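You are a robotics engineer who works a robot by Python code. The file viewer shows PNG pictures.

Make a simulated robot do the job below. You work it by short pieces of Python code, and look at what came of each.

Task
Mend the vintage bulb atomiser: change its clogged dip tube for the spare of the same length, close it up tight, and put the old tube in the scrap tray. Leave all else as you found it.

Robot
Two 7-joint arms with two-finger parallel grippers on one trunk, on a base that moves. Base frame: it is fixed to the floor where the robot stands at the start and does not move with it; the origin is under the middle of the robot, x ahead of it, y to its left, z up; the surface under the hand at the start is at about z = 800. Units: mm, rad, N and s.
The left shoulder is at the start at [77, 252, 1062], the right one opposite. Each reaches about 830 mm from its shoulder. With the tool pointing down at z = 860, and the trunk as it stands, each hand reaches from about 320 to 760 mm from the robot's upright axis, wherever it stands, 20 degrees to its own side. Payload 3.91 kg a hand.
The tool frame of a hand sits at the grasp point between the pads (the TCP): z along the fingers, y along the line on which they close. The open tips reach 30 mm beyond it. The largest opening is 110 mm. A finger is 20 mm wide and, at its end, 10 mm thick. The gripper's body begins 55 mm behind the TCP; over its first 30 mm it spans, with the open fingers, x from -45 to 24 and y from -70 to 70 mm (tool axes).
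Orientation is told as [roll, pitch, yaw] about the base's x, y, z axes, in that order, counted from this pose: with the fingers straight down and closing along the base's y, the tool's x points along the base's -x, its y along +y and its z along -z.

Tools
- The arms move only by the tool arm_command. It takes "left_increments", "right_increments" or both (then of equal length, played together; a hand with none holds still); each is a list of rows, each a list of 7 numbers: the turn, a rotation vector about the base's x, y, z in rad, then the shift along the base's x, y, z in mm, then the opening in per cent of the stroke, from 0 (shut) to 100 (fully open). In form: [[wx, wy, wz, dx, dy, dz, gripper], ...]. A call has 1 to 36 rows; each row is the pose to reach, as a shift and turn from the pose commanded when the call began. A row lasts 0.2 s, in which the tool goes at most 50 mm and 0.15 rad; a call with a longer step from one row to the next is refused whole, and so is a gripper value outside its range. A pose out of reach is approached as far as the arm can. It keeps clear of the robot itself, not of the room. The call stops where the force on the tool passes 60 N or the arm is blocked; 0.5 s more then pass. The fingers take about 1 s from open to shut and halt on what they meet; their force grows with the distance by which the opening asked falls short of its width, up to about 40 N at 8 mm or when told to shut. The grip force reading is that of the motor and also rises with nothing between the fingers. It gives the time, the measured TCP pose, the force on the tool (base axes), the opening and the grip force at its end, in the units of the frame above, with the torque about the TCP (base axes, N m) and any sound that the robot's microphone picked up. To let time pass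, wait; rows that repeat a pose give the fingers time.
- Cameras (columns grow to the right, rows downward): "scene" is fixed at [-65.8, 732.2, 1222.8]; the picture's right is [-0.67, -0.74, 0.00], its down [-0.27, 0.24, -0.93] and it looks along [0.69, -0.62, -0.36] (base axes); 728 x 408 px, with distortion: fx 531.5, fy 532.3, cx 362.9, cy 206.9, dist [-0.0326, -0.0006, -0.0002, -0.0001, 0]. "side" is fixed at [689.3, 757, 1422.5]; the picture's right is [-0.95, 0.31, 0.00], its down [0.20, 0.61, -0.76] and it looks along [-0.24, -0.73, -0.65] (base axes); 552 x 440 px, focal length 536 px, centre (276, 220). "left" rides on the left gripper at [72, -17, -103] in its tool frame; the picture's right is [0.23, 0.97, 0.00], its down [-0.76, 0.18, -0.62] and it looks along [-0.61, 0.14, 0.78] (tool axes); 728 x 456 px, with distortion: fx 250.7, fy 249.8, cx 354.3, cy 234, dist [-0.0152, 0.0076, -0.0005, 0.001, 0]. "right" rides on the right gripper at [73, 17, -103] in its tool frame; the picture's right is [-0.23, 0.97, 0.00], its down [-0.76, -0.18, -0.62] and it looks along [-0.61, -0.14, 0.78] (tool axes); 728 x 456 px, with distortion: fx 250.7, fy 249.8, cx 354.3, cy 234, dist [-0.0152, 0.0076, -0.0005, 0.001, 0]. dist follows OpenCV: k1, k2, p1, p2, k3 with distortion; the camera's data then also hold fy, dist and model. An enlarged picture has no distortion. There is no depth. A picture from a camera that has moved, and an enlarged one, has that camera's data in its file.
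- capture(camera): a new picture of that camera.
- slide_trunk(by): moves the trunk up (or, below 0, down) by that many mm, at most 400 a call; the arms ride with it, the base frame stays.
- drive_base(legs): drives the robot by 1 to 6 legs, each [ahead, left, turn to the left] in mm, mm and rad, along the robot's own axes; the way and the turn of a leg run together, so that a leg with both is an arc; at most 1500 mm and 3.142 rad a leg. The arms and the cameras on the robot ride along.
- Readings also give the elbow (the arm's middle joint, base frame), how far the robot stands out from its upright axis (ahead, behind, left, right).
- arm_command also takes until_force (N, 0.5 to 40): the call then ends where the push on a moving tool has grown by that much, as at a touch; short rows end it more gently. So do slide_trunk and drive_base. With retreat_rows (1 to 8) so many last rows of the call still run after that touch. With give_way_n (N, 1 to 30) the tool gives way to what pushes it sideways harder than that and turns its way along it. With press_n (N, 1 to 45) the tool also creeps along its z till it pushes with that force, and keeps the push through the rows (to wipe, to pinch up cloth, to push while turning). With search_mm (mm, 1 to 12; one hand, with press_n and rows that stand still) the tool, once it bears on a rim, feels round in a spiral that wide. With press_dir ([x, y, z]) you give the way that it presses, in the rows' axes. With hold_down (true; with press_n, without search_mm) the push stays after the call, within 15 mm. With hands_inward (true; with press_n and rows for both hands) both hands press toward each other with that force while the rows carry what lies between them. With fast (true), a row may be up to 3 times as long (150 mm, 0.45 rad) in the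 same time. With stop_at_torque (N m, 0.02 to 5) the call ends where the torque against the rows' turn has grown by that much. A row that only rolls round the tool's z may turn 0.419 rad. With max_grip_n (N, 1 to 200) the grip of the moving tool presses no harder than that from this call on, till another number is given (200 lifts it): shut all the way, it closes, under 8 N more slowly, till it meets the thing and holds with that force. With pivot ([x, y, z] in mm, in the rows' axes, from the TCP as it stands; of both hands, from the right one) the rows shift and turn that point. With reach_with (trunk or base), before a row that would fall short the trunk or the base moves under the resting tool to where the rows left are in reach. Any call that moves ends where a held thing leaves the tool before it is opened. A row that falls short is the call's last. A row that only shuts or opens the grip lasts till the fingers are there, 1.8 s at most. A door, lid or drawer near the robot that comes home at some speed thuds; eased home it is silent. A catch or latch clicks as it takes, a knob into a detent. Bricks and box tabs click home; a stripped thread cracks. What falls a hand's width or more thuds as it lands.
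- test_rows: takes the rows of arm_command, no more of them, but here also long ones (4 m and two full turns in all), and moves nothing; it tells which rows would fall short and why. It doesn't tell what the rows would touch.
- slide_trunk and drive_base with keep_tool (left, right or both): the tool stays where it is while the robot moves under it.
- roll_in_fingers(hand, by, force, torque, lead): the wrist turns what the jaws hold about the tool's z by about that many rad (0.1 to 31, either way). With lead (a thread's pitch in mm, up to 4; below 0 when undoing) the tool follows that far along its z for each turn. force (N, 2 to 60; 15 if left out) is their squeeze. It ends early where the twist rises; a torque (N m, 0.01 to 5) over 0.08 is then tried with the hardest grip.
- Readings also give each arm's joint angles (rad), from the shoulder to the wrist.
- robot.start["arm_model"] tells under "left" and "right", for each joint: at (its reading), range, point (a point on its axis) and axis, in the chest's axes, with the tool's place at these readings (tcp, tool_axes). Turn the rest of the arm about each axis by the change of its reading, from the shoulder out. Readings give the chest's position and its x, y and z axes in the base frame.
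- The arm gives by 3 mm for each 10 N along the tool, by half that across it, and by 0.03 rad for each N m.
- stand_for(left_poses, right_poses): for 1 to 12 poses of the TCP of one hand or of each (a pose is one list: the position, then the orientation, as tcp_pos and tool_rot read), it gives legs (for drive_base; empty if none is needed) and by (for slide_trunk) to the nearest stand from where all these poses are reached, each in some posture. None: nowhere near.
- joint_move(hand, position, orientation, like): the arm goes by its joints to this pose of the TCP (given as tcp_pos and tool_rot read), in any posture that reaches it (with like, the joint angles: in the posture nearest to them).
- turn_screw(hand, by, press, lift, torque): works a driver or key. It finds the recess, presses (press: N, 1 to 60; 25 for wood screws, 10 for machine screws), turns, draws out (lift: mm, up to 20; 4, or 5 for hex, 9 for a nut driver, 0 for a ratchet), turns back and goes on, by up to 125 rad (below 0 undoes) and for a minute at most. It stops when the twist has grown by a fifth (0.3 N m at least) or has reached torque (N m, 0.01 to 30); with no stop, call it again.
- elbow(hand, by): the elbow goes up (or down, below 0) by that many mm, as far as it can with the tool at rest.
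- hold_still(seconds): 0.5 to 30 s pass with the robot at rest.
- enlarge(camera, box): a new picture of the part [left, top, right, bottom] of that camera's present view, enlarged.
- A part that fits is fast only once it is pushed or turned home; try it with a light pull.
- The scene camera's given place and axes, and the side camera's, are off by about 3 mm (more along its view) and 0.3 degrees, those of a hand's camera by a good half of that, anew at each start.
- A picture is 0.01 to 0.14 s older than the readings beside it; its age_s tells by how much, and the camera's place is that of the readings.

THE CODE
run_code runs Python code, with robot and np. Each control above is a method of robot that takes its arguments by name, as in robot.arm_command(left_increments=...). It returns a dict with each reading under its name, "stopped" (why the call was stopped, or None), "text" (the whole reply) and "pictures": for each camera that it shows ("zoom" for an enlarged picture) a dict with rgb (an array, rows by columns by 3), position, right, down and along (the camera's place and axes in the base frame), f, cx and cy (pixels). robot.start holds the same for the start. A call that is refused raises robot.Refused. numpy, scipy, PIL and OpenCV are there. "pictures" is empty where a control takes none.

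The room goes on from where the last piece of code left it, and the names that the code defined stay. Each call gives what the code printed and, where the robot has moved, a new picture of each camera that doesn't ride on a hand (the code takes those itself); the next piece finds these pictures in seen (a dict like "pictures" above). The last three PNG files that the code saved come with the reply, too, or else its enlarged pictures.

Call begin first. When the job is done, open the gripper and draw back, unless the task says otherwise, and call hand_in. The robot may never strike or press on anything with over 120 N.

Request:
begin()

```text
The code runs in /workdir/runs/start0.
time_s: 0.0
left_tcp_pos: [362.7, 235.1, 1117.7]
left_tool_rot: [0.001, -0.002, 0.0]
left_contact_force: [-0.2, -0.1, -0.6]
left_wrist_torque: [0.0, -0.02, 0.01]
left_width: 109.8
left_grip_force: 0.0
left_joint angles: [0.302, 2.363, 0.826, 2.077, 2.433, -1.52, 0.927]
left_elbow: [163.1, 473.0, 1301.3]
right_tcp_pos: [453.1, -94.9, 1066.2]
right_tool_rot: [0.001, 0.001, -0.002]
right_contact_force: [0.4, 0.2, 0.4]
right_wrist_torque: [-0.01, 0.01, 0.02]
right_width: 109.8
right_grip_force: 0.0
right_joint angles: [2.344, 0.447, -1.236, 1.773, -1.281, 1.939, -1.726]
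right_elbow: [378.4, -366.9, 1137.8]
trunk travel left (down, up): [-325.0, 189.0]
robot x, y, heading: [-0.2, -2.5, -0.0]
stands out: [499.0, 311.0, 547.0, 440.0]
chest position: [60.8, -0.5, 1073.0]
chest axes: [[0.8457, 0.0, -0.5337], [0.0, 1.0, 0.0], [0.5337, 0.0, 0.8457]]
at 0 s; pictures: scene, side
```

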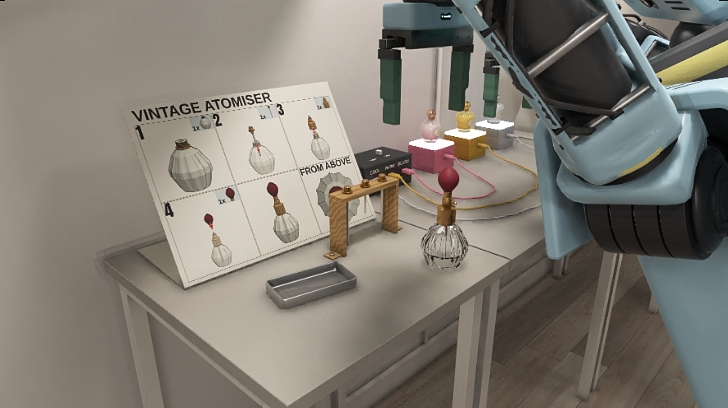

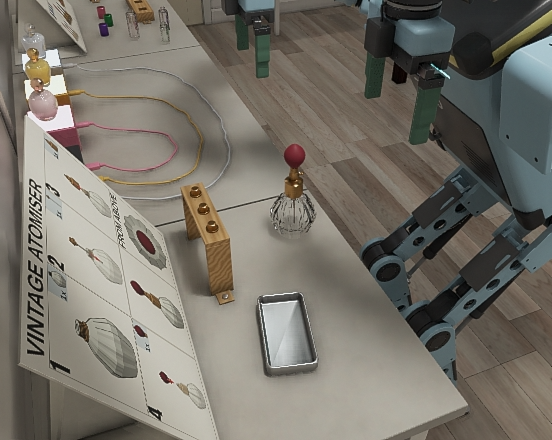

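```python
from PIL import Image
def save(p,name): Image.fromarray(np.asarray(p['rgb']).astype(np.uint8)).save(name)
r=robot.enlarge(camera='scene',box=[120,70,390,295]); save(r['pictures']['zoom'],'a.png'); print(r['pictures']['zoom']['rgb'].shape)
r=robot.enlarge(camera='scene',box=[310,150,490,285]); save(r['pictures']['zoom'],'b.png')
r=robot.enlarge(camera='side',box=[160,130,340,310]); save(r['pictures']['zoom'],'c.png')
print(robot.start.keys()); print(robot.start['arm_model'])
print({k:v for k,v in r['pictures']['zoom'].items() if k!='rgb'})
```

```text
(409, 728, 3)
dict_keys(['stopped', 'text', 'time_s', 'left_tcp_pos', 'left_tool_rot', 'left_contact_force', 'left_wrist_torque', 'left_width', 'left_grip_force', 'left_joint angles', 'left_elbow', 'right_tcp_pos', 'right_tool_rot', 'right_contact_force', 'right_wrist_torque', 'right_width', 'right_grip_force', 'right_joint angles', 'right_elbow', 'trunk travel left (down, up)', 'robot x, y, heading', 'stands out', 'chest position', 'chest axes', 'pictures', 'arm_model'])
{'left': {'at': [0.30229, 2.36318, 0.82537, 2.07712, 2.43299, -1.51948, 0.92712], 'range': [[-1.15192, 2.96706], [-0.40143, 2.56563], [-2.56563, 2.56563], [0.03491, 2.51327], [-2.86234, 2.86234], [-2.00713, 2.00713], [-3.00197, 3.00197]], 'point': [[20.0, 182.0, 0.0], [20.0, 252.0, 0.0], [-1.2, 322.1, 67.9], [-35.7, 470.0, 247.0], [18.5, 402.4, 302.3], [130.2, 235.6, 360.3], [159.6, 235.6, 313.8]], 'axis': [[0.0, -1.0, 0.0], [0.9547, 0.0, 0.2977], [0.212, -0.7022, -0.6797], [0.8433, 0.4829, -0.2359], [-0.5347, 0.7981, -0.2778], [-0.6755, -0.6012, -0.4269], [-0.5344, 0.0003, 0.8452]], 'slides': [False, False, False, False, False, False, False], 'tcp': [231.7, 235.6, 199.7], 'tool_axes': [[-0.8452, -0.0013, -0.5344], [-0.0009, 1.0, -0.0009], [0.5344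, -0.0003, -0.8452]]}, 'right': {'at': [2.34363, 0.44698, -1.23552, 1.77395, -1.28177, 1.93871, -1.72648], 'range': [[-1.15192, 2.96706], [-0.40143, 2.56563], [-2.56563, 2.56563], [0.03491, 2.51327], [-2.86234, 2.86234], [-2.00713, 2.00713], [-3.00197, 3.00197]], 'point': [[20.0, -182.0, 0.0], [20.0, -252.0, 0.0], [84.5, -295.2, 62.9], [236.8, -370.3, 225.1], [249.3, -287.3, 284.4], [234.9, -94.8, 364.4], [264.3, -94.8, 317.9]], 'axis': [[0.0, -1.0, 0.0], [0.6981, 0.0, -0.716], [0.6457, -0.4322, 0.6295], [-0.7611, -0.2967, 0.5769], [-0.0689, 0.9212, 0.3828], [-0.8352, 0.1566, -0.5272], [0.5339, 0.0009, -0.8456]], 'slides': [False, False, False, False, False, False, False], 'tcp': [336.4, -94.7, 203.7], 'tool_axes': [[-0.8456, 0.0016, -0.5339], [0.0009, 1.0, 0.0017], [0.5339, 0.0009, -0.8456]]}}
{'position': array([ 689.3,  757. , 1422.5]), 'right': array([-0.9513,  0.3084,  0.    ]), 'down': array([ 0.1989,  0.6136, -0.7641]), 'along': array([-0.2356, -0.7269, -0.6451]), 'f': 1311.6, 'cx': 339.6, 'cy': 220.0, 'age_s': 0.023}
at 0 s; pictures: a.png, b.png, c.png
```

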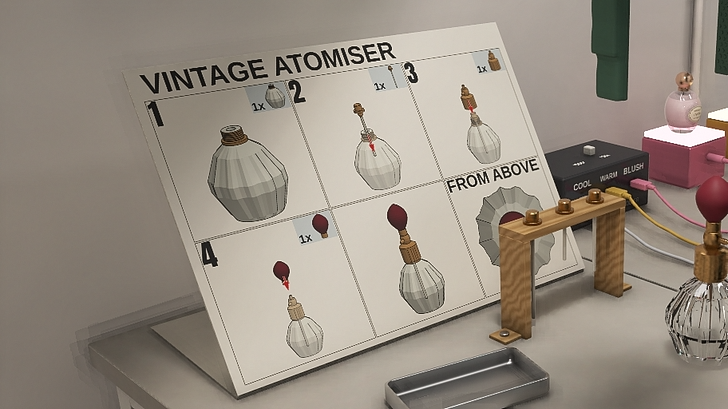

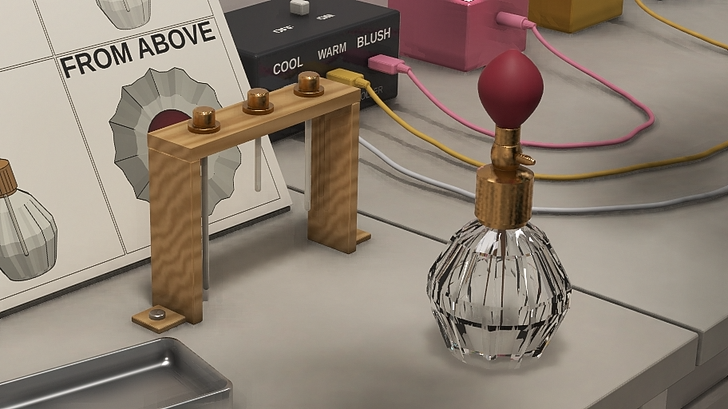

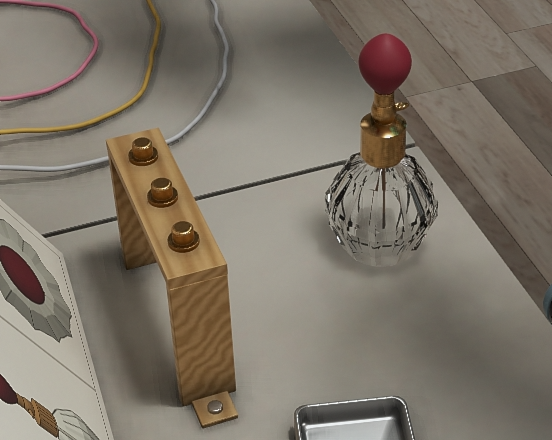

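```python
r=robot.enlarge(camera='scene',box=[215,90,345,180]); save(r['pictures']['zoom'],'a.png')
r=robot.enlarge(camera='scene',box=[185,175,335,275]); save(r['pictures']['zoom'],'b.png')
l=robot.capture(camera='left')['pictures']['left']; rr=robot.capture(camera='right')['pictures']['right']
Image.fromarray(np.vstack([l['rgb'],rr['rgb']])).save('c.png')
print({k:v for k,v in l.items() if k!='rgb'})
print({k:v for k,v in robot.start['pictures']['scene'].items() if k!='rgb'})
print({k:v for k,v in robot.start['pictures']['side'].items() if k!='rgb'})
```

```text
{'position': array([ 290.5,  219.5, 1220.9]), 'right': array([-2.277e-01,  9.738e-01, -7.000e-04]), 'down': array([0.761 , 0.1785, 0.6237]), 'along': array([ 0.6074,  0.1415, -0.7817]), 'f': 250.7, 'cx': 354.3, 'cy': 234.0, 'fy': 249.8, 'dist': array([-0.0152,  0.0076, -0.0005,  0.001 ,  0.    ]), 'model': 'radial', 'age_s': 0.044}
{'position': array([ -65.8,  732.2, 1222.8]), 'right': array([-0.6681, -0.744 ,  0.    ]), 'down': array([-0.2668,  0.2395, -0.9335]), 'along': array([ 0.6946, -0.6237, -0.3585]), 'f': 531.5, 'cx': 362.9, 'cy': 206.9, 'fy': 532.3, 'dist': array([-0.0326, -0.0006, -0.0002, -0.0001,  0.    ]), 'model': 'radial', 'age_s': 0.035}
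{'position': array([ 689.3,  757. , 1422.5]), 'right': array([-0.9513,  0.3084,  0.    ]), 'down': array([ 0.1989,  0.6136, -0.7641]), 'along': array([-0.2356, -0.7269, -0.6451]), 'f': 536.5, 'cx': 276.0, 'cy': 220.0, 'age_s': 0.023}
at 0 s; pictures: a.png, b.png, c.png
```

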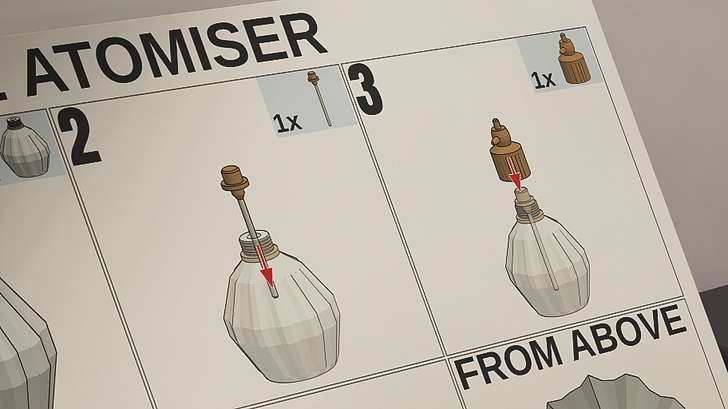

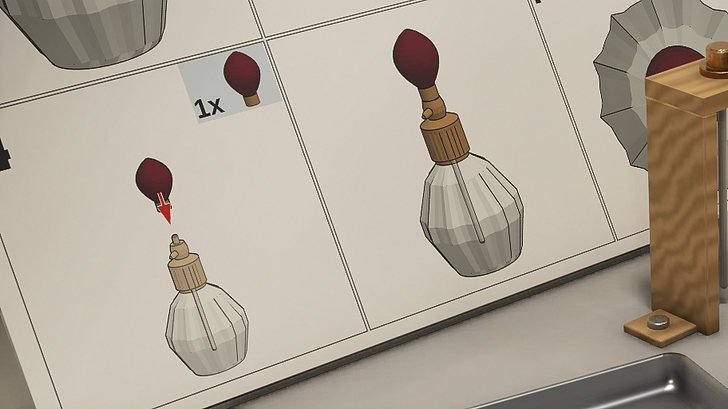

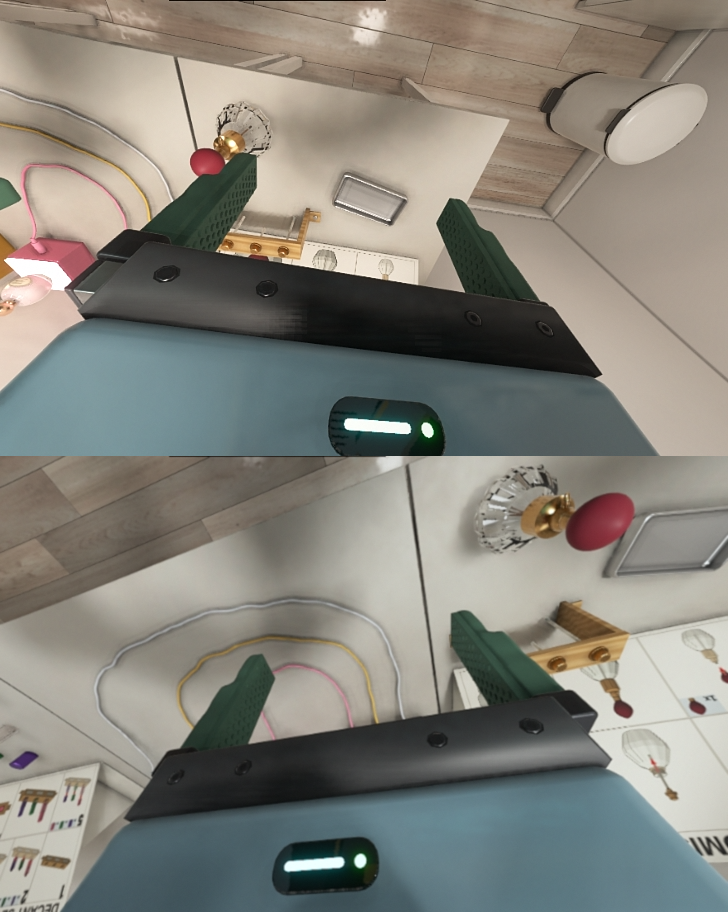

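```python
import cv2
from scipy.spatial.transform import Rotation as Rot
np.set_printoptions(precision=2,suppress=True,linewidth=160)
def ray(p,u,v):
    f=p['f']; fy=p.get('fy',f)
    if 'dist' in p:
        K=np.array([[f,0,p['cx']],[0,fy,p['cy']],[0,0,1.]])
        x,y=cv2.undistortPoints(np.array([[[u,v]]],float),K,np.array(p['dist']))[0,0]
    else: x,y=(u-p['cx'])/f,(v-p['cy'])/fy
    d=x*np.array(p['right'])+y*np.array(p['down'])+np.array(p['along'])
    return np.array(p['position'],float),d/np.linalg.norm(d)
def tri(*rs):
    A=np.zeros((3,3));b=np.zeros(3)
    for o,d in rs:
        M=np.eye(3)-np.outer(d,d);A+=M;b+=M@o
    X=np.linalg.solve(A,b)
    return X,[round(float(np.linalg.norm(np.cross(X-o,d))),2) for o,d in rs]
def onz(p,u,v,z):
    o,d=ray(p,u,v); return o+d*(z-o[2])/d[2]
def proj(p,X):
    X=np.array(X,float)-p['position']
    c=np.array([X@p['right'],X@p['down'],X@p['along']])
    f=p['f']; fy=p.get('fy',f)
    if 'dist' in p:
        K=np.array([[f,0,p['cx']],[0,fy,p['cy']],[0,0,1.]])
        return cv2.projectPoints(c[None],np.zeros(3),np.zeros(3),K,np.array(p['dist']))[0][0,0]
    return np.array([p['cx']+f*c[0]/c[2],p['cy']+fy*c[1]/c[2]])
def zoom(cam,box,name=None):
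    p=robot.enlarge(camera=cam,box=[int(b) for b in box])['pictures']['zoom']
    if name: save(p,name)
    return p
def cap(cam,name=None):
    p=robot.capture(camera=cam)['pictures'][cam]
    if name: save(p,name)
    return p
zs=zoom('scene',[400,162,496,275],'a.png')
zd=zoom('side',[250,138,340,242],'b.png')
zr=zoom('scene',[310,165,420,265],'c.png')
for p in (zs,zd,zr): print(p['f'],p['cx'],p['cy'],p['rgb'].shape)
```

```text
1920.8 55.7 162.1 (409, 728, 3)
2270.0 195.6 346.9 (440, 552, 3)
2174.2 355.3 171.0 (409, 728, 3)
at 0 s; pictures: a.png, b.png, c.png
```

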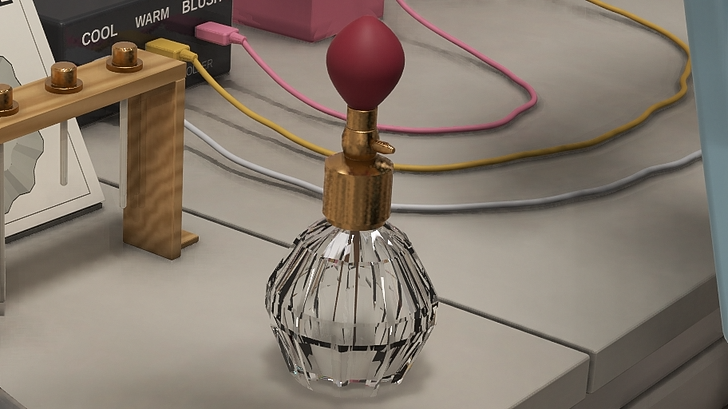

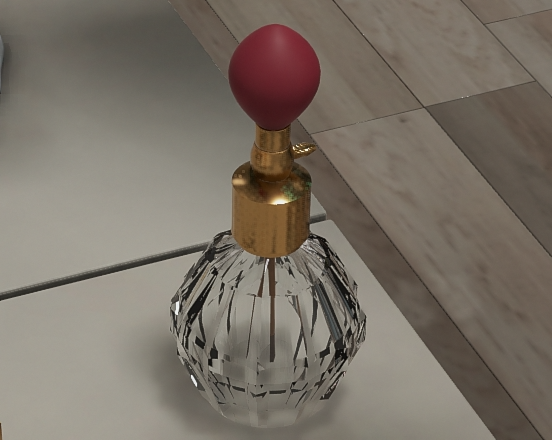

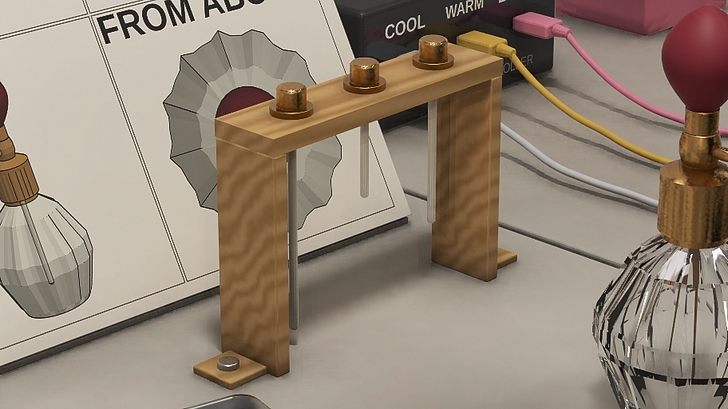

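```python
print('bulb centre',tri(ray(zs,365,62),ray(zd,274.5,73)))
print('nozzle tip',tri(ray(zs,394,150),ray(zd,315,149)))
X,_=tri(ray(zs,365,62),ray(zd,274.5,73))
def onaxis(p,u,v,xy):
    o,d=ray(p,u,v); t=((np.array(xy)-o[:2])@d[:2])/(d[:2]@d[:2]); return o+t*d
for n,(u,v) in dict(top=(367,15),bulbbot=(362,107),ferr=(361,128),collartop=(358,163),collarbot=(356,218),belly=(352,305),base=(349,368)).items():
    print(n,onaxis(zs,u,v,X[:2]))
dist=np.linalg.norm(X-zs['position']); dep=(X-zs['position'])@zs['along']
print('mm/px',dep/zs['f'],'bulb',77*dep/zs['f'],'collar',68*(dep+15)/zs['f'],'belly',172*(dep+40)/zs['f'])
zr2=zoom('side',[170,170,260,310],'a.png')
zt=zoom('side',[240,280,330,390],'b.png')
zt2=zoom('scene',[255,245,365,315],'c.png')
```

```text
bulb centre (array([443.28,  92.78, 959.34]), [1.33, 1.33])
nozzle tip (array([425.58,  91.81, 921.75]), [2.29, 2.29])
top [443.06  92.62 982.09]
bulbbot [442.87  92.46 939.55]
ferr [442.78  92.39 929.62]
collartop [443.08  92.63 912.86]
collarbot [442.61  92.26 886.12]
belly [442.15  91.89 842.56]
base [441.85  91.65 810.04]
mm/px 0.4408882700840381 bulb 33.94839679647093 collar 30.511431103740414 belly 79.41462335407971
at 0 s; pictures: a.png, b.png, c.png
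```

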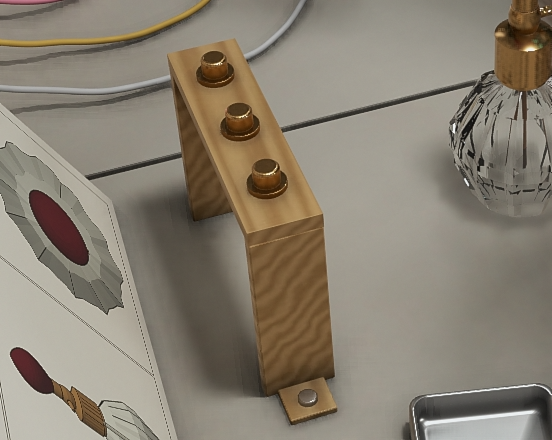

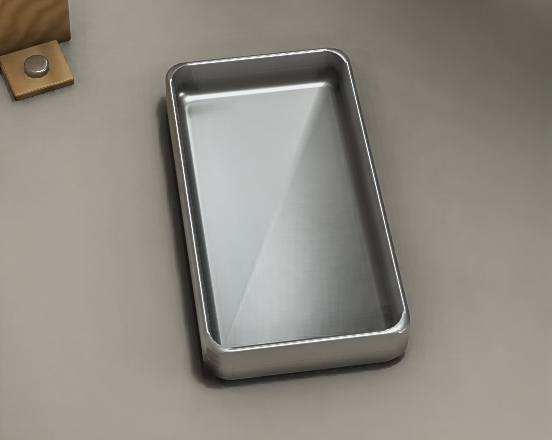

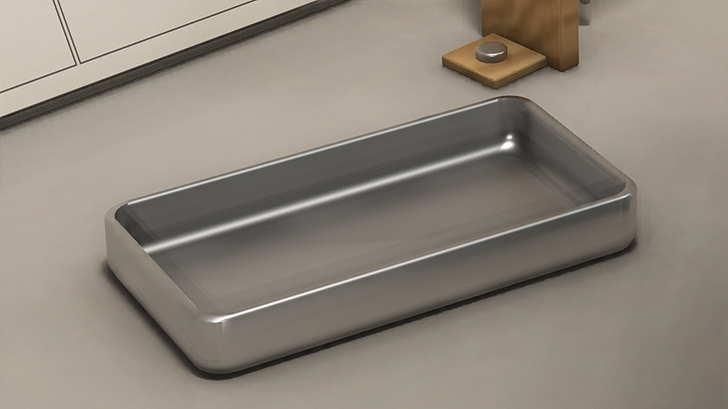

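```python
H=[]
for a,b,tip in [((291,87),(266,166),(295,343)),((364,62),(239,110),(365,196)),((433,40),(214,58),(432,221))]:
    P,e=tri(ray(zr,*a),ray(zr2,*b)); H.append(P)
    print('head',P,e,'tip',onaxis(zr,*tip,P[:2]))
print('screw',tri(ray(zt2,491,48),ray(zt,36,63)))
print('rack corner',tri(ray(zr,284,141),ray(zr2,322,214)),tri(ray(zr,216,121),ray(zr2,246,230)),tri(ray(zr,502,58),ray(zr2,235,39)))
print('rack foot',tri(ray(zr,289,373),ray(zr2,334,376)))
for a,b in [((212,318),(407,328)),((108,212),(210,348)),((514,96),(170,66)),((634,188),(343,52))]:
    print('tray',tri(ray(zt2,*a),ray(zt,*b)))
s0=robot.start['pictures']['scene'];d0=robot.start['pictures']['side']
for uv in [(287,407),(104,259),(511,261)]: print('table',onz(s0,*uv,800))
print(onz(d0,468,408,800),onz(d0,305,192,800))
print('card',onz(s0,185,288,800),onz(s0,376,217,800), tri(ray(s0,120,96),ray(d0,19,365)),tri(ray(s0,328,81),ray(d0,27,113)))
```

```text
head [596.72 174.65 927.14] [1.3, 1.3] tip [595.9  173.68 809.4 ]
head [599.76 130.77 927.51] [1.65, 1.65] tip [598.77 129.67 866.42]
head [602.78  86.43 927.33] [1.73, 1.73] tip [601.66  85.27 841.37]
screw (array([594.28, 213.85, 813.53]), [1.23, 1.23])
rack corner (array([576.95, 196.41, 912.68]), [2.53, 2.53]) (array([612.87, 201.74, 914.88]), [0.44, 0.44]) (array([587.32,  58.09, 916.12]), [2.1, 2.1])
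rack foot (array([577.04, 196.12, 806.13]), [3.48, 3.48])
tray (array([506.93, 372.58, 822.7 ]), [1.54, 1.54])
tray (array([571.35, 361.01, 822.45]), [0.45, 0.45])
tray (array([549.28, 240.84, 824.12]), [0.58, 0.58])
tray (array([485.52, 252.48, 823.84]), [1.64, 1.64])
table [344.1 478.8 800. ]
table [868.95 512.03 800.  ]
table [382.16 -20.08 800.  ]
[344.01 483.2  800.  ] [383.41  -6.44 800.  ]
card [674.9 448.1 800. ] [690.62  15.77 800.  ] (array([ 797.76,  467.91, 1086.14]), [7.11, 7.11]) (array([ 807.9 ,   45.36, 1071.46]), [2.09, 2.09])
at 0 s; pictures: none, as the robot has not moved
```

```python
R0=np.diag([-1.,1,-1])
def Rof(rpy): return Rot.from_euler('xyz',rpy).as_matrix()@R0
def rpyof(R): return Rot.from_matrix(R@R0).as_euler('xyz')
def Rside(az,t):
    az,t=np.radians(az),np.radians(t)
    z=np.array([np.cos(az)*np.cos(t),np.sin(az)*np.cos(t),-np.sin(t)])
    x=np.array([np.cos(az)*np.sin(t),np.sin(az)*np.sin(t),np.cos(t)])
    return np.column_stack([x,np.cross(z,x),z])
def Rdown(yaw): return Rof([0,0,np.radians(yaw)])
S=dict(robot.start)
def upd(r):
    for k,v in r.items():
        if k not in('pictures',): S[k]=v
    return r
def pose(h): return np.array(S[h+'_tcp_pos'],float),Rof(S[h+'_tool_rot'])
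B=np.array([443,92.5,843.])
for az in (30,45,60,75,90):
    R=Rside(az,15)
    ps=[list(B-R[:,2]*d)+list(rpyof(R)) for d in (10,110)]
    r=robot.stand_for(right_poses=ps)
    print(az,r['text'][:200])
lp=[[443,92,z,0,0,0] for z in (915,1060)]+[[602,86,945,0,0,0],[602,86,1060,0,0,0],[528,307,860,0,0,0],[430,230,845,0,0,0]]
print(robot.stand_for(left_poses=lp)['text'])
```

```text
30 legs: []
by: 0.0
45 legs: []
by: 0.0
60 legs: []
by: 0.0
75 legs: []
by: 0.0
90 legs: []
by: 0.0
legs: [[75.0, 0.0, 0.0]]
by: 0.0
at 0 s; pictures: scene, side
```

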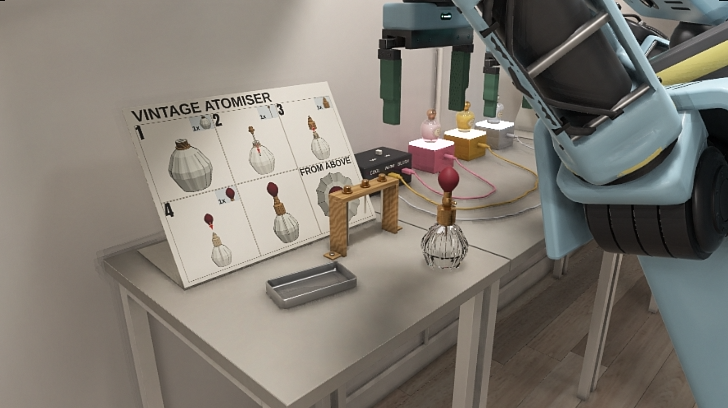

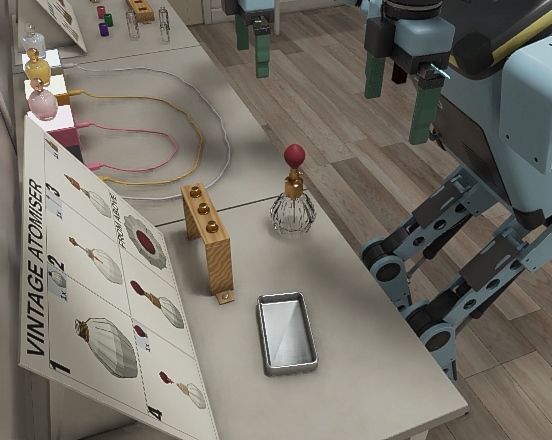

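```python
def rows_to(h,P,R,g,step=40,rstep=0.12,nmin=1,start=None):
    p0,Rc=pose(h) if start is None else start
    d=np.array(P,float)-p0; w=Rot.from_matrix(R@Rc.T).as_rotvec()
    n=int(max(nmin,np.ceil(np.linalg.norm(d)/step),np.ceil(np.linalg.norm(w)/rstep)))
    return [[*map(float,w*i/n),*map(float,d*i/n),float(g)] for i in range(1,n+1)]
for p in lp+[[602,86,1100,0,0,0],[443,92,1120,0,0,0]]:
    for yaw in (0,-45,-90):
        r=robot.test_rows(left_increments=rows_to('left',p[:3],Rdown(yaw),100))
        print(p[:3],yaw,r['text'][:300].replace('\n',' | '))
```

```text
[443, 92, 915] 0 left hand would fall short: row 7 (row 7: joint 2 at its end (1 is at the shoulder); short by 30.0 mm and 0.0 rad; another posture of the arm reaches the last pose; with reach_with the robot looks for a place from which the rows are in reach)
[443, 92, 915] -45 left hand would fall short: row 7 (row 7: joint 2 at its end (1 is at the shoulder); short by 30.0 mm and 0.087 rad; another posture of the arm reaches the last pose; with reach_with the robot looks for a place from which the rows are in reach)
[443, 92, 915] -90 left hand would fall short: row 13, 14 (row 13: joint 2 at its end (1 is at the shoulder); short by 10.0 mm and 0.07 rad; another posture of the arm reaches the last pose; with reach_with the robot looks for a place from which the rows are in reach)
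[443, 92, 1060] 0 left hand would fall short: row 5 (row 5: joint 2 at its end (1 is at the shoulder); short by 35.0 mm and 0.0 rad; another posture of the arm reaches the last pose; with reach_with the robot looks for a place from which the rows are in reach)
[443, 92, 1060] -45 left hand would fall short: row 6, 7 (row 6: joint 2 at its end (1 is at the shoulder); short by 10.0 mm and 0.052 rad; another posture of the arm reaches the last pose; with reach_with the robot looks for a place from which the rows are in reach)
[443, 92, 1060] -90 left hand would fall short: row 12, 13, 14 (row 12: joint 2 at its end (1 is at the shoulder); short by 10.0 mm and 0.087 rad; another posture of the arm reaches the last pose; with reach_with the robot looks for a place from which the rows are in reach)
[602, 86, 945] 0 left hand would fall short: row 6, 7, 8, 9 (row 6: joint 2 at its end (1 is at the shoulder); short by 19.0 mm and 0.0 rad; another posture of the arm reaches the last pose; with reach_with the robot looks for a place from which the rows are in reach)
[602, 86, 945] -45 left hand would fall short: row 6, 7, 8, 9 (row 6: joint 2 at its end (1 is at the shoulder); short by 20.0 mm and 0.052 rad; another posture of the arm reaches the last pose; with reach_with the robot looks for a place from which the rows are in reach)
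[602, 86, 945] -90 left hand would fall short: row 9, 10, 11, 12, 13, 14 (row 9: joint 2 at its end (1 is at the shoulder); short by 11.0 mm and 0.052 rad; another posture of the arm reaches the last pose; with reach_with the robot looks for a place from which the rows are in reach)
[602, 86, 1060] 0 left hand would fall short: row 5, 6, 7, 8 (row 5: joint 2 at its end (1 is at the shoulder); short by 23.0 mm and 0.0 rad; another posture of the arm reaches the last pose; with reach_with the robot looks for a place from which the rows are in reach)
[602, 86, 1060] -45 left hand would fall short: row 5, 6, 7, 8 (row 5: joint 2 at its end (1 is at the shoulder); short by 23.0 mm and 0.07 rad; another posture of the arm reaches the last pose; with reach_with the robot looks for a place from which the rows are in reach)
[602, 86, 1060] -90 left hand would fall short: row 8, 9, 10, 11, 12, 13, 14 (row 8: joint 2 at its end (1 is at the shoulder); short by 8.0 mm and 0.035 rad; another posture of the arm reaches the last pose; with reach_with the robot looks for a place from which the rows are in reach)
[528, 307, 860] 0 every row is in reach
[528, 307, 860] -45 every row is in reach
[528, 307, 860] -90 every row is in reach
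[430, 230, 845] 0 every row is in reach
[430, 230, 845] -45 every row is in reach
[430, 230, 845] -90 every row is in reach
[602, 86, 1100] 0 left hand would fall short: row 5, 6, 7, 8 (row 5: joint 2 at its end (1 is at the shoulder); short by 30.0 mm and 0.0 rad; another posture of the arm reaches the last pose; with reach_with the robot looks for a place from which the rows are in reach)
[602, 86, 1100] -45 left hand would fall short: row 5, 6, 7, 8 (row 5: joint 2 at its end (1 is at the shoulder); short by 30.0 mm and 0.087 rad; another posture of the arm reaches the last pose; with reach_with the robot looks for a place from which the rows are in reach)
[602, 86, 1100] -90 left hand would fall short: row 8, 9, 10, 11, 12, 13, 14 (row 8: joint 2 at its end (1 is at the shoulder); short by 14.0 mm and 0.087 rad; another posture of the arm reaches the last pose; with reach_with the robot looks for a place from which the rows are in reach)
[443, 92, 1120] 0 left hand would fall short: row 4, 5 (row 4: joint 2 at its end (1 is at the shoulder); short by 9.0 mm and 0.0 rad; another posture of the arm reaches the last pose; with reach_with the robot looks for a place from which the rows are in reach)
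[443, 92, 1120] -45 left hand would fall short: row 6, 7 (row 6: joint 2 at its end (1 is at the shoulder); short by 20.0 mm and 0.087 rad; another posture of the arm reaches the last pose; with reach_with the robot looks for a place from which the rows are in reach)
[443, 92, 1120] -90 left hand would fall short: row 11, 12, 13, 14 (row 11: joint 2 at its end (1 is at the shoulder); short by 7.0 mm and 0.07 rad; another posture of the arm reaches the last pose; with reach_with the robot looks for a place from which the rows are in reach)
at 0 s; pictures: scene, side
```

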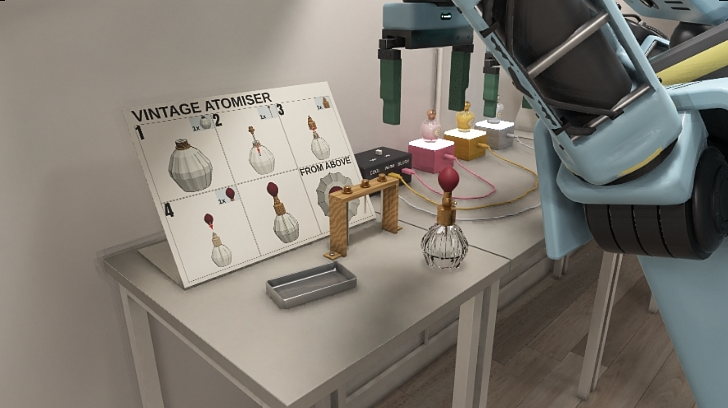

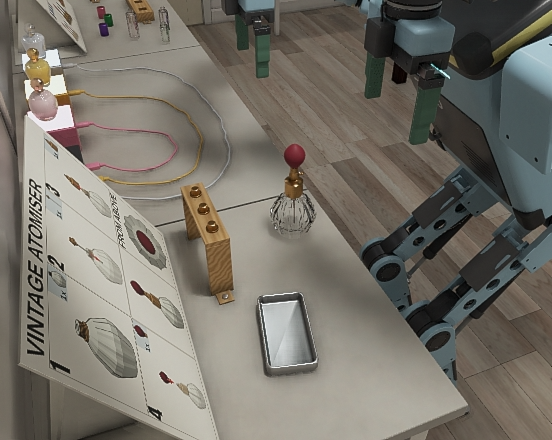

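```python
from scipy.optimize import least_squares
AM=robot.start['arm_model']
def fk(h,q,full=False):
    m=AM[h]; R=np.eye(3); t=np.zeros(3); pts=[]
    for i in range(7):
        a=np.array(m['axis'][i]);a=a/np.linalg.norm(a); p=np.array(m['point'][i])
        pts.append(R@p+t)
        Ri=Rot.from_rotvec(a*(q[i]-m['at'][i])).as_matrix()
        t=t+R@(p-Ri@p); R=R@Ri
    C=np.array(S['chest axes']).T; c=np.array(S['chest position'])
    P=C@(R@np.array(m['tcp'])+t)+c; Rt=C@R@np.array(m['tool_axes']).T
    if full: return P,Rt,[C@x+c for x in pts]
    return P,Rt
for h in('left','right'):
    P,R,pts=fk(h,S[h+'_joint angles'],True); print(P,rpyof(R),pts[3])
def ik(h,P,R,q0,w=0.02):
    rg=np.array(AM[h]['range']); mid=rg.mean(1); half=(rg[:,1]-rg[:,0])/2
    def f(q):
        p,r=fk(h,q)
        return np.r_[(p-P)/10,Rot.from_matrix(r@R.T).as_rotvec()*20,w*10*((q-mid)/half)**3]
    s=least_squares(f,np.clip(q0,rg[:,0]+1e-3,rg[:,1]-1e-3),bounds=(rg[:,0],rg[:,1]),max_nfev=60)
    p,r,pts=fk(h,s.x,True)
    return s.x,np.linalg.norm(p-P),np.minimum(s.x-rg[:,0],rg[:,1]-s.x).min(),pts
def iks(h,P,R,n=14):
    rng=np.random.default_rng(0); rg=np.array(AM[h]['range']); out=[]
    for i in range(n):
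        q,e,m,pts=ik(h,np.array(P,float),R,rng.uniform(rg[:,0],rg[:,1]))
        if e<2 and not any(np.abs(q-o).max()<0.25 for o in out):
            out.append(q); print('  ',q,'margin %.2f'%m,'elbow',pts[3].round(),'wrist',pts[5].round())
    return out
for P in ([443,92,930],[443,92,1080],[602,86,1060]):
    print('L',P); iks('left',P,Rdown(0),10)
for az in (45,70,90):
    R=Rside(az,15); print('R',az); iks('right',B-10*R[:,2],R,10)
```

```text
[ 363.28  235.09 1118.3 ] [-0. -0.  0.] [ 162.48  469.54 1300.89]
[ 454.1   -95.31 1065.8 ] [ 0.  0. -0.] [ 381.17 -370.8  1137.09]
L [443, 92, 930]
   [ 2.34  0.53 -1.63  1.98 -1.39  1.54 -1.7 ] margin 0.46 elbow [ 374.  393. 1122.] wrist [ 443.   92. 1120.]
   [ 2.32  0.53 -1.6   1.98  1.74 -1.56  1.45] margin 0.44 elbow [ 375.  393. 1117.] wrist [ 443.   92. 1120.]
L [443, 92, 1080]
   [ 2.59  0.48 -1.5   1.78 -1.11  1.76 -1.78] margin 0.25 elbow [ 354.  379. 1200.] wrist [ 443.   92. 1270.]
   [ 2.57  0.48 -1.47  1.78  2.02 -1.77  1.37] margin 0.23 elbow [ 356.  379. 1195.] wrist [ 443.   92. 1270.]
L [602, 86, 1060]
   [ 2.52  0.22 -1.65  1.07 -1.24  1.75 -2.28] margin 0.25 elbow [ 385.  296. 1185.] wrist [ 602.   86. 1250.]
   [ 2.5   0.22 -1.61  1.07  1.86 -1.78  0.87] margin 0.23 elbow [ 388.  296. 1179.] wrist [ 602.   86. 1250.]
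R 45
   [ 1.5   0.39 -1.57  2.17 -0.23 -1.03 -1.89] margin 0.34 elbow [ 336. -351.  874.] wrist [306. -44. 895.]
   [ 1.9   0.31 -1.96  2.17  2.86  1.13  1.72] margin 0.00 elbow [ 392. -329.  977.] wrist [306. -45. 892.]
R 70
   [ 1.78  0.52 -1.74  2.07 -0.1  -0.39 -1.83] margin 0.45 elbow [ 361. -392.  952.] wrist [377. -89. 895.]
   [ 0.92  0.25 -0.79  2.07 -2.34  0.82 -0.28] margin 0.45 elbow [ 212. -314.  762.] wrist [377. -89. 895.]
   [ 2.06  0.43 -2.06  2.07  2.6   0.49  1.96] margin 0.27 elbow [ 389. -368. 1027.] wrist [377. -89. 895.]
R 90
   [ 1.66  0.52 -1.51  1.87 -1.21  0.31 -0.84] margin 0.65 elbow [ 348. -393.  924.] wrist [ 443. -101.  895.]
   [ 1.29  0.43 -1.06  1.87 -1.58  0.66 -0.71] margin 0.65 elbow [ 297. -367.  838.] wrist [ 443. -101.  895.]
   [ 1.41  0.48 -1.22  1.87  1.66 -0.53  2.42] margin 0.58 elbow [ 316. -381.  866.] wrist [ 443. -101.  895.]
at 0 s; pictures: none, as the robot has not moved
```

```python
def show(r,hs=('left','right')):
    upd(r)
    print('t',r.get('time_s'),'stopped:',r.get('stopped'))
    for h in hs:
        if h+'_tcp_pos' in r:
            print(' ',h,r[h+'_tcp_pos'],r[h+'_tool_rot'],'F',r[h+'_contact_force'],'T',r[h+'_wrist_torque'],'w',r[h+'_width'],'g',r[h+'_grip_force'])
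    known=('time_s','left_','right_','trunk travel','robot x','stands out','chest ')
    ex=[l for l in r['text'].split('\n') if l.strip() and not l.startswith(known)]
    if ex: print('  >>',' | '.join(ex))
    return r
q,e,m,pts=ik('left',np.array([420,260,1120.]),Rdown(0),[2.57,0.48,-1.47,1.78,2.02,-1.77,1.37]); print(q,e,m,pts[3])
try:
    r=show(robot.joint_move(hand='left',position=[420,260,1120],orientation=[0,0,0],like=[float(x) for x in q]))
    print(r['text'])
except robot.Refused as ex: print('refused',ex)
```

```text
[ 2.65  0.91 -1.43  1.9   2.08 -1.97  1.11] 0.015459511900965126 0.04136890808747862 [ 272.5   496.98 1178.22]
t 5.7 stopped: None
  left [419.5, 259.5, 1121.1] [0.0, 0.002, -0.002] F [-0.1, -0.3, -0.1] T [-0.01, 0.04, 0.01] w 109.8 g 0.0
  right [452.9, -94.9, 1066.4] [0.001, 0.001, -0.002] F [0.6, -0.6, 0.1] T [0.0, -0.05, 0.02] w 109.8 g 0.1
time_s: 5.7
left_tcp_pos: [419.5, 259.5, 1121.1]
left_tool_rot: [0.0, 0.002, -0.002]
left_contact_force: [-0.1, -0.3, -0.1]
left_wrist_torque: [-0.01, 0.04, 0.01]
left_width: 109.8
left_grip_force: 0.0
left_joint angles: [2.62, 0.909, -1.393, 1.892, 2.068, -1.984, 1.117]
left_elbow: [274.2, 495.0, 1173.7]
right_tcp_pos: [452.9, -94.9, 1066.4]
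right_tool_rot: [0.001, 0.001, -0.002]
right_contact_force: [0.6, -0.6, 0.1]
right_wrist_torque: [0.0, -0.05, 0.02]
right_width: 109.8
right_grip_force: 0.1
right_joint angles: [2.346, 0.449, -1.239, 1.775, -1.281, 1.936, -1.728]
right_elbow: [382.1, -370.2, 1137.0]
trunk travel left (down, up): [-325.0, 189.0]
robot x, y, heading: [-0.2, -2.5, -0.0]
stands out: [499.0, 312.0, 568.0, 440.0]
chest position: [60.6, -0.5, 1073.4]
chest axes: [[0.846, 0.0, -0.5333], [0.0, 1.0, 0.0], [0.5333, 0.0, 0.846]]
at 6 s; pictures: scene, side
```

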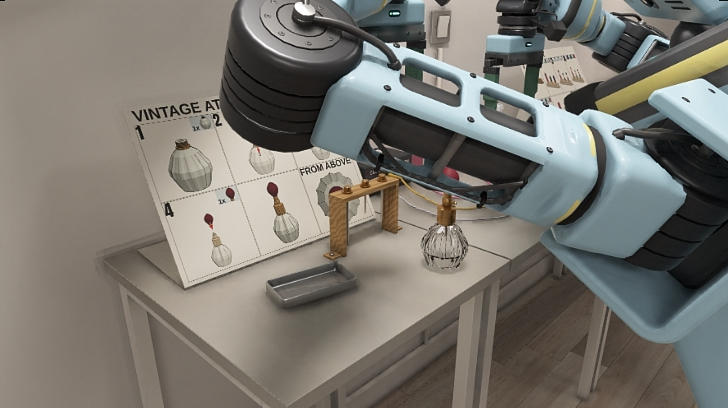

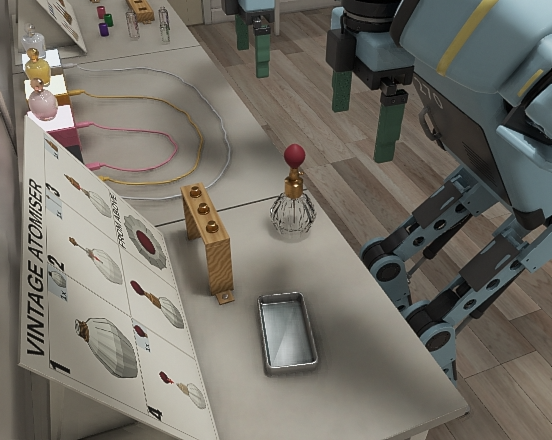

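```python
RH=Rside(70,15)
q,e,m,pts=ik('right',np.array([450,-100,1070.]),RH,[1.78,0.52,-1.74,2.07,-0.1,-0.39,-1.83]); print(q,e,m,pts[3],pts[5])
q0=np.array(S['right_joint angles'])
for s in np.linspace(0,1,9):
    P,R,pts=fk('right',q0+(q-q0)*s,True); print(P.round(),R[:,2],pts[3].round(),pts[5].round())
```

```text
[ 2.04  1.12 -1.26  2.35  1.57 -0.46 -3.  ] 4.978064755241969 4.440892098500626e-16 [ 249.08 -539.21 1056.62] [ 376.32 -264.99 1119.26]
[ 454.  -96. 1066.] [ 0.  0. -1.] [ 381. -371. 1138.] [ 454.  -96. 1256.]
[ 394.  -61. 1069.] [-0.31  0.32 -0.89] [ 372. -397. 1125.] [ 453. -122. 1239.]
[ 344.  -36. 1107.] [-0.55  0.58 -0.6 ] [ 362. -422. 1112.] [ 449. -146. 1221.]
[ 325.  -25. 1165.] [-0.62  0.76 -0.2 ] [ 348. -445. 1099.] [ 443. -170. 1203.]
[ 345.  -27. 1217.] [-0.47  0.87  0.17] [ 332. -467. 1088.] [ 434. -192. 1185.]
[ 392.  -39. 1237.] [-0.16  0.92  0.37] [ 314. -488. 1078.] [ 423. -213. 1167.]
[ 442.  -55. 1213.] [0.17 0.93 0.33] [ 294. -507. 1069.] [ 409. -232. 1150.]
[ 467.  -75. 1150.] [0.38 0.92 0.08] [ 272. -524. 1062.] [ 394. -249. 1134.]
[ 447.  -96. 1070.] [ 0.37  0.89 -0.26] [ 249. -539. 1057.] [ 376. -265. 1119.]
at 6 s; pictures: none, as the robot has not moved
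```

```python
for az in (60,70,80):
  R=Rside(az,15)
  for P in (B-10*R[:,2],B-100*R[:,2],B-100*R[:,2]+[0,0,80],B-130*R[:,2]+[30,0,130]):
    q,e,m,pts=ik('right',np.array(P),R,[1.78,0.52,-1.74,2.07,-0.1,-0.39,-1.83],w=0.01); print(az,np.round(P),q,round(e,1),round(m,2),pts[3].round(),pts[5].round())
```

```text
60 [438.  84. 846.] [ 1.66  0.49 -1.65  2.13 -0.12 -0.65 -1.87] 0.0 0.38 [ 350. -383.  919.] [346. -75. 895.]
60 [395.   9. 869.] [ 1.62  0.75 -1.63  2.41 -0.12 -0.67 -1.92] 0.0 0.11 [ 306. -459.  933.] [ 303. -150.  918.]
60 [395.   9. 949.] [ 1.85  0.75 -1.56  2.51  0.17 -0.77 -1.94] 0.1 0.0 [ 331. -457.  988.] [ 303. -150.  998.]
60 [ 410.  -16. 1007.] [ 2.03  0.85 -1.49  2.51  0.47 -0.68 -2.01] 2.0 0.0 [ 318. -484. 1040.] [ 322. -175. 1056.]
70 [440.  83. 846.] [ 1.78  0.52 -1.74  2.07 -0.11 -0.39 -1.83] 0.0 0.45 [ 360. -392.  952.] [377. -89. 895.]
70 [410.   2. 869.] [ 1.8   0.81 -1.75  2.3  -0.08 -0.34 -1.88] 0.0 0.21 [ 314. -472.  976.] [ 347. -171.  918.]
70 [410.   2. 949.] [ 2.02  0.83 -1.7   2.4   0.27 -0.4  -1.98] 0.0 0.11 [ 323. -477. 1031.] [ 347. -171.  998.]
70 [ 430.  -25. 1007.] [ 2.26  0.92 -1.74  2.38  0.63 -0.28 -2.15] 0.0 0.13 [ 303. -498. 1087.] [ 367. -198. 1056.]
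80 [441.  83. 846.] [ 1.89  0.52 -1.83  1.98 -0.29 -0.13 -1.59] 0.0 0.54 [ 371. -391.  983.] [410. -98. 895.]
80 [426.  -3. 869.] [ 1.96  0.8  -1.86  2.16 -0.57 -0.03 -1.34] 0.0 0.35 [ 326. -470. 1010.] [ 394. -183.  918.]
80 [426.  -3. 949.] [ 2.25  0.81 -1.93  2.25 -0.18 -0.05 -1.49] 0.0 0.26 [ 328. -473. 1082.] [ 394. -183.  998.]
80 [ 451.  -31. 1007.] [ 1.94  0.91 -1.37  2.2  -1.34  0.39 -0.31] 0.0 0.31 [ 303. -496. 1025.] [ 419. -212. 1056.]
at 6 s; pictures: none, as the robot has not moved
```

```python
Pp=np.array([470,-60,1030.])
q,e,m,pts=ik('right',Pp,RH,[2.26,0.92,-1.74,2.38,0.63,-0.28,-2.15],w=0.005); print(q,e,m)
q0=np.array(S['right_joint angles']); dmin=1e9
for s in np.linspace(0,1,11):
    P,R,pts=fk('right',q0+(q-q0)*s,True)
    tips=[P+30*R[:,2]+k*65*R[:,1] for k in(-1,0,1)]
    d=min(np.linalg.norm(t-[443,92,965]) for t in tips); dmin=min(d,dmin)
    print(P.round(),R[:,2],round(d))
if dmin>80 and e<1:
    r=show(robot.joint_move(hand='right',position=[float(x) for x in Pp],orientation=[float(x) for x in rpyof(RH)],like=[float(x) for x in q])); print(S['right_joint angles'])
```

```text
[ 2.28  0.99 -1.68  2.25  1.51 -0.22 -3.  ] 0.008370566216287404 4.440892098500626e-16
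[ 454.  -96. 1066.] [ 0.  0. -1.] 142
[ 408.  -70. 1058.] [-0.24  0.21 -0.95] 134
[ 365.  -47. 1071.] [-0.47  0.39 -0.79] 170
[ 334.  -29. 1099.] [-0.62  0.56 -0.54] 202
[ 326.  -15. 1136.] [-0.66  0.71 -0.25] 221
[ 340.   -7. 1168.] [-0.56  0.83  0.01] 232
[ 374.   -4. 1185.] [-0.36  0.91  0.2 ] 231
[ 417.   -9. 1178.] [-0.1   0.96  0.26] 214
[ 456.  -21. 1146.] [0.15 0.97 0.18] 182
[ 476.  -39. 1093.] [ 0.31  0.95 -0.01] 143
[ 470.  -60. 1030.] [ 0.33  0.91 -0.26] 120
t 10.5 stopped: None
  left [419.8, 259.3, 1120.9] [-0.001, 0.0, -0.002] F [0.0, -0.2, 0.6] T [-0.01, -0.01, -0.01] w 109.8 g 0.0
  right [469.5, -59.4, 1030.5] [-0.002, 1.307, -1.921] F [0.9, -0.3, -0.8] T [0.02, 0.0, -0.01] w 109.8 g 0.0
[2.3, 0.993, -1.686, 2.25, 1.534, -0.225, -3.018]
at 11 s; pictures: scene, side
```

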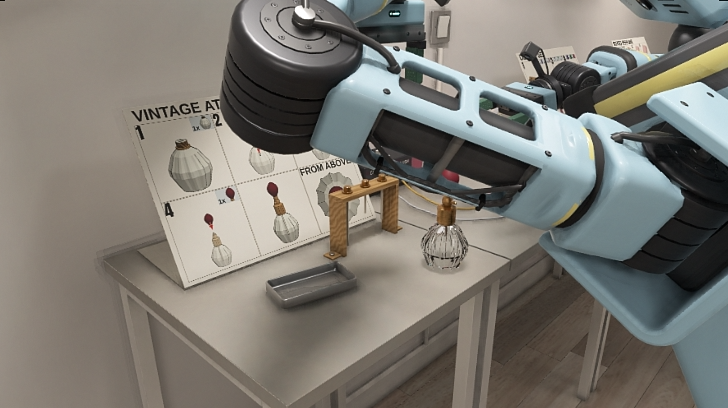

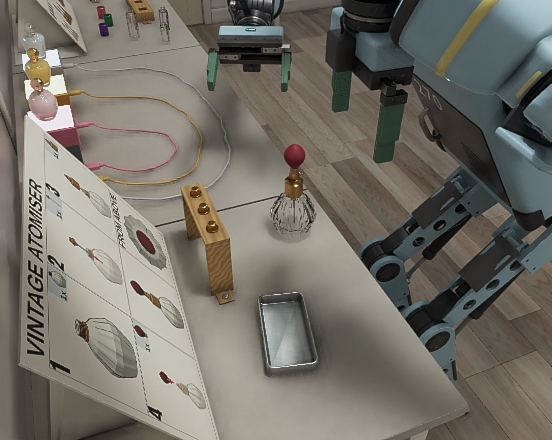

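```python
def move(h,P,R=None,g=None,step=35,rstep=0.12,nmin=1,hold=0,test=True,quiet=False,**kw):
    if R is None: R=pose(h)[1]
    if g is None: g=G[h]
    G[h]=g
    rows=rows_to(h,P,R,g,step,rstep,nmin); rows+= [rows[-1]]*hold
    if test:
        t=robot.test_rows(**{h+'_increments':rows})['text']
        if 'every row' not in t: print('TEST:',t); raise RuntimeError('short')
    r=robot.arm_command(**{h+'_increments':rows},**kw)
    if quiet and not r['stopped']: return upd(r)
    return show(r,(h,))
G={'left':100,'right':100}
move('right',B-115*RH[:,2]+[0,0,45],RH)
print(S['right_joint angles'])
pr1=cap('right','a.png')
zoom('side',[190,40,370,200],'b.png')
```

```text
t 11.8 stopped: None
  right [405.6, -13.0, 917.7] [-0.002, 1.309, -1.921] F [-0.9, -0.7, 0.3] T [-0.01, -0.01, 0.02] w 109.8 g 0.2
  >> right joints allow a turn about the tool's z of: [6.109, -2.443]
[1.651, 0.876, -1.415, 2.395, 0.55, -0.422, -2.464]
at 12 s; pictures: scene, side, a.png, b.png
```

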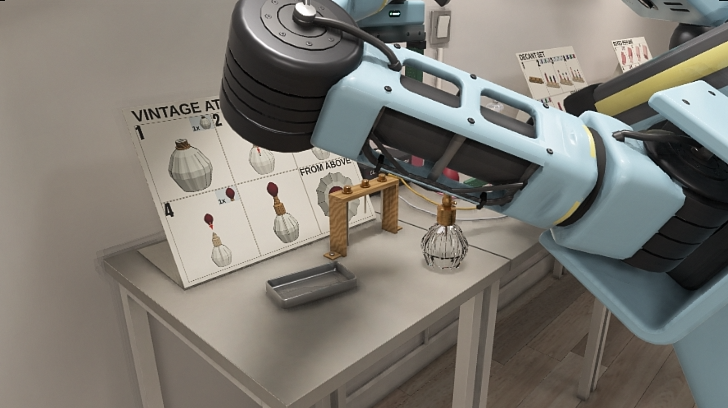

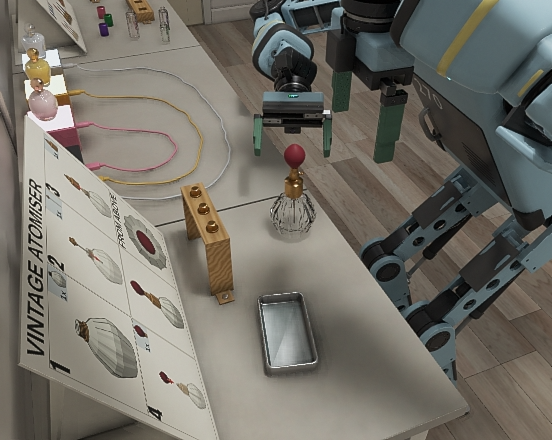

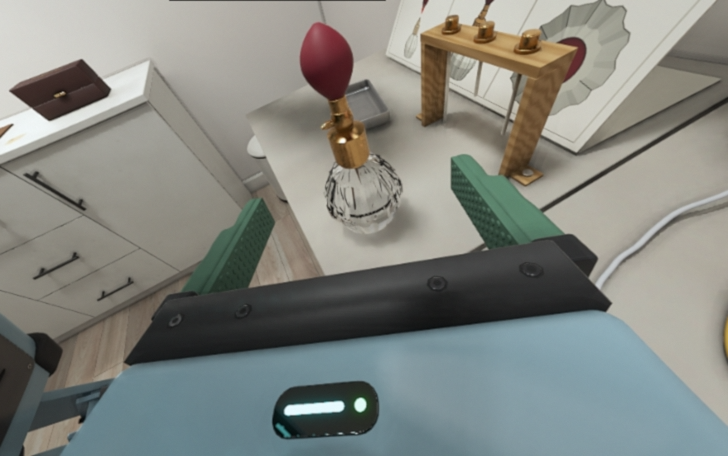

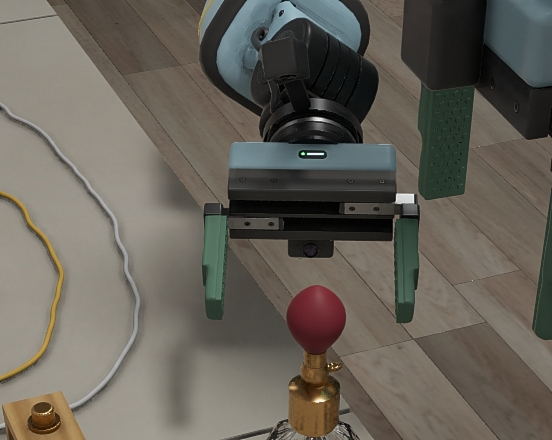

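```python
ra=zoom('right',[270,15,420,135],'a.png'); rb=zoom('right',[290,120,440,240],'b.png'); rc=zoom('right',[400,5,600,190],'c.png')
for P in ([443,92.5,959.3],[443,92.5,982],[443,92.5,912],[443,92.5,885]): print(proj(ra,P))
for P in ([443,92.5,885],[443,92.5,843],[443,92.5,805]): print(proj(rb,P))
for P in H: print(proj(rc,P))
```

```text
[301.91 135.82]
[257.23 -34.51]
[369.2  392.39]
[397.41 499.93]
[321.69 104.11]
[356.39 236.4 ]
[380.8  329.47]
[243.79   9.42]
[326.33  21.15]
[432.26  38.57]
at 12 s; pictures: a.png, b.png, c.png
```

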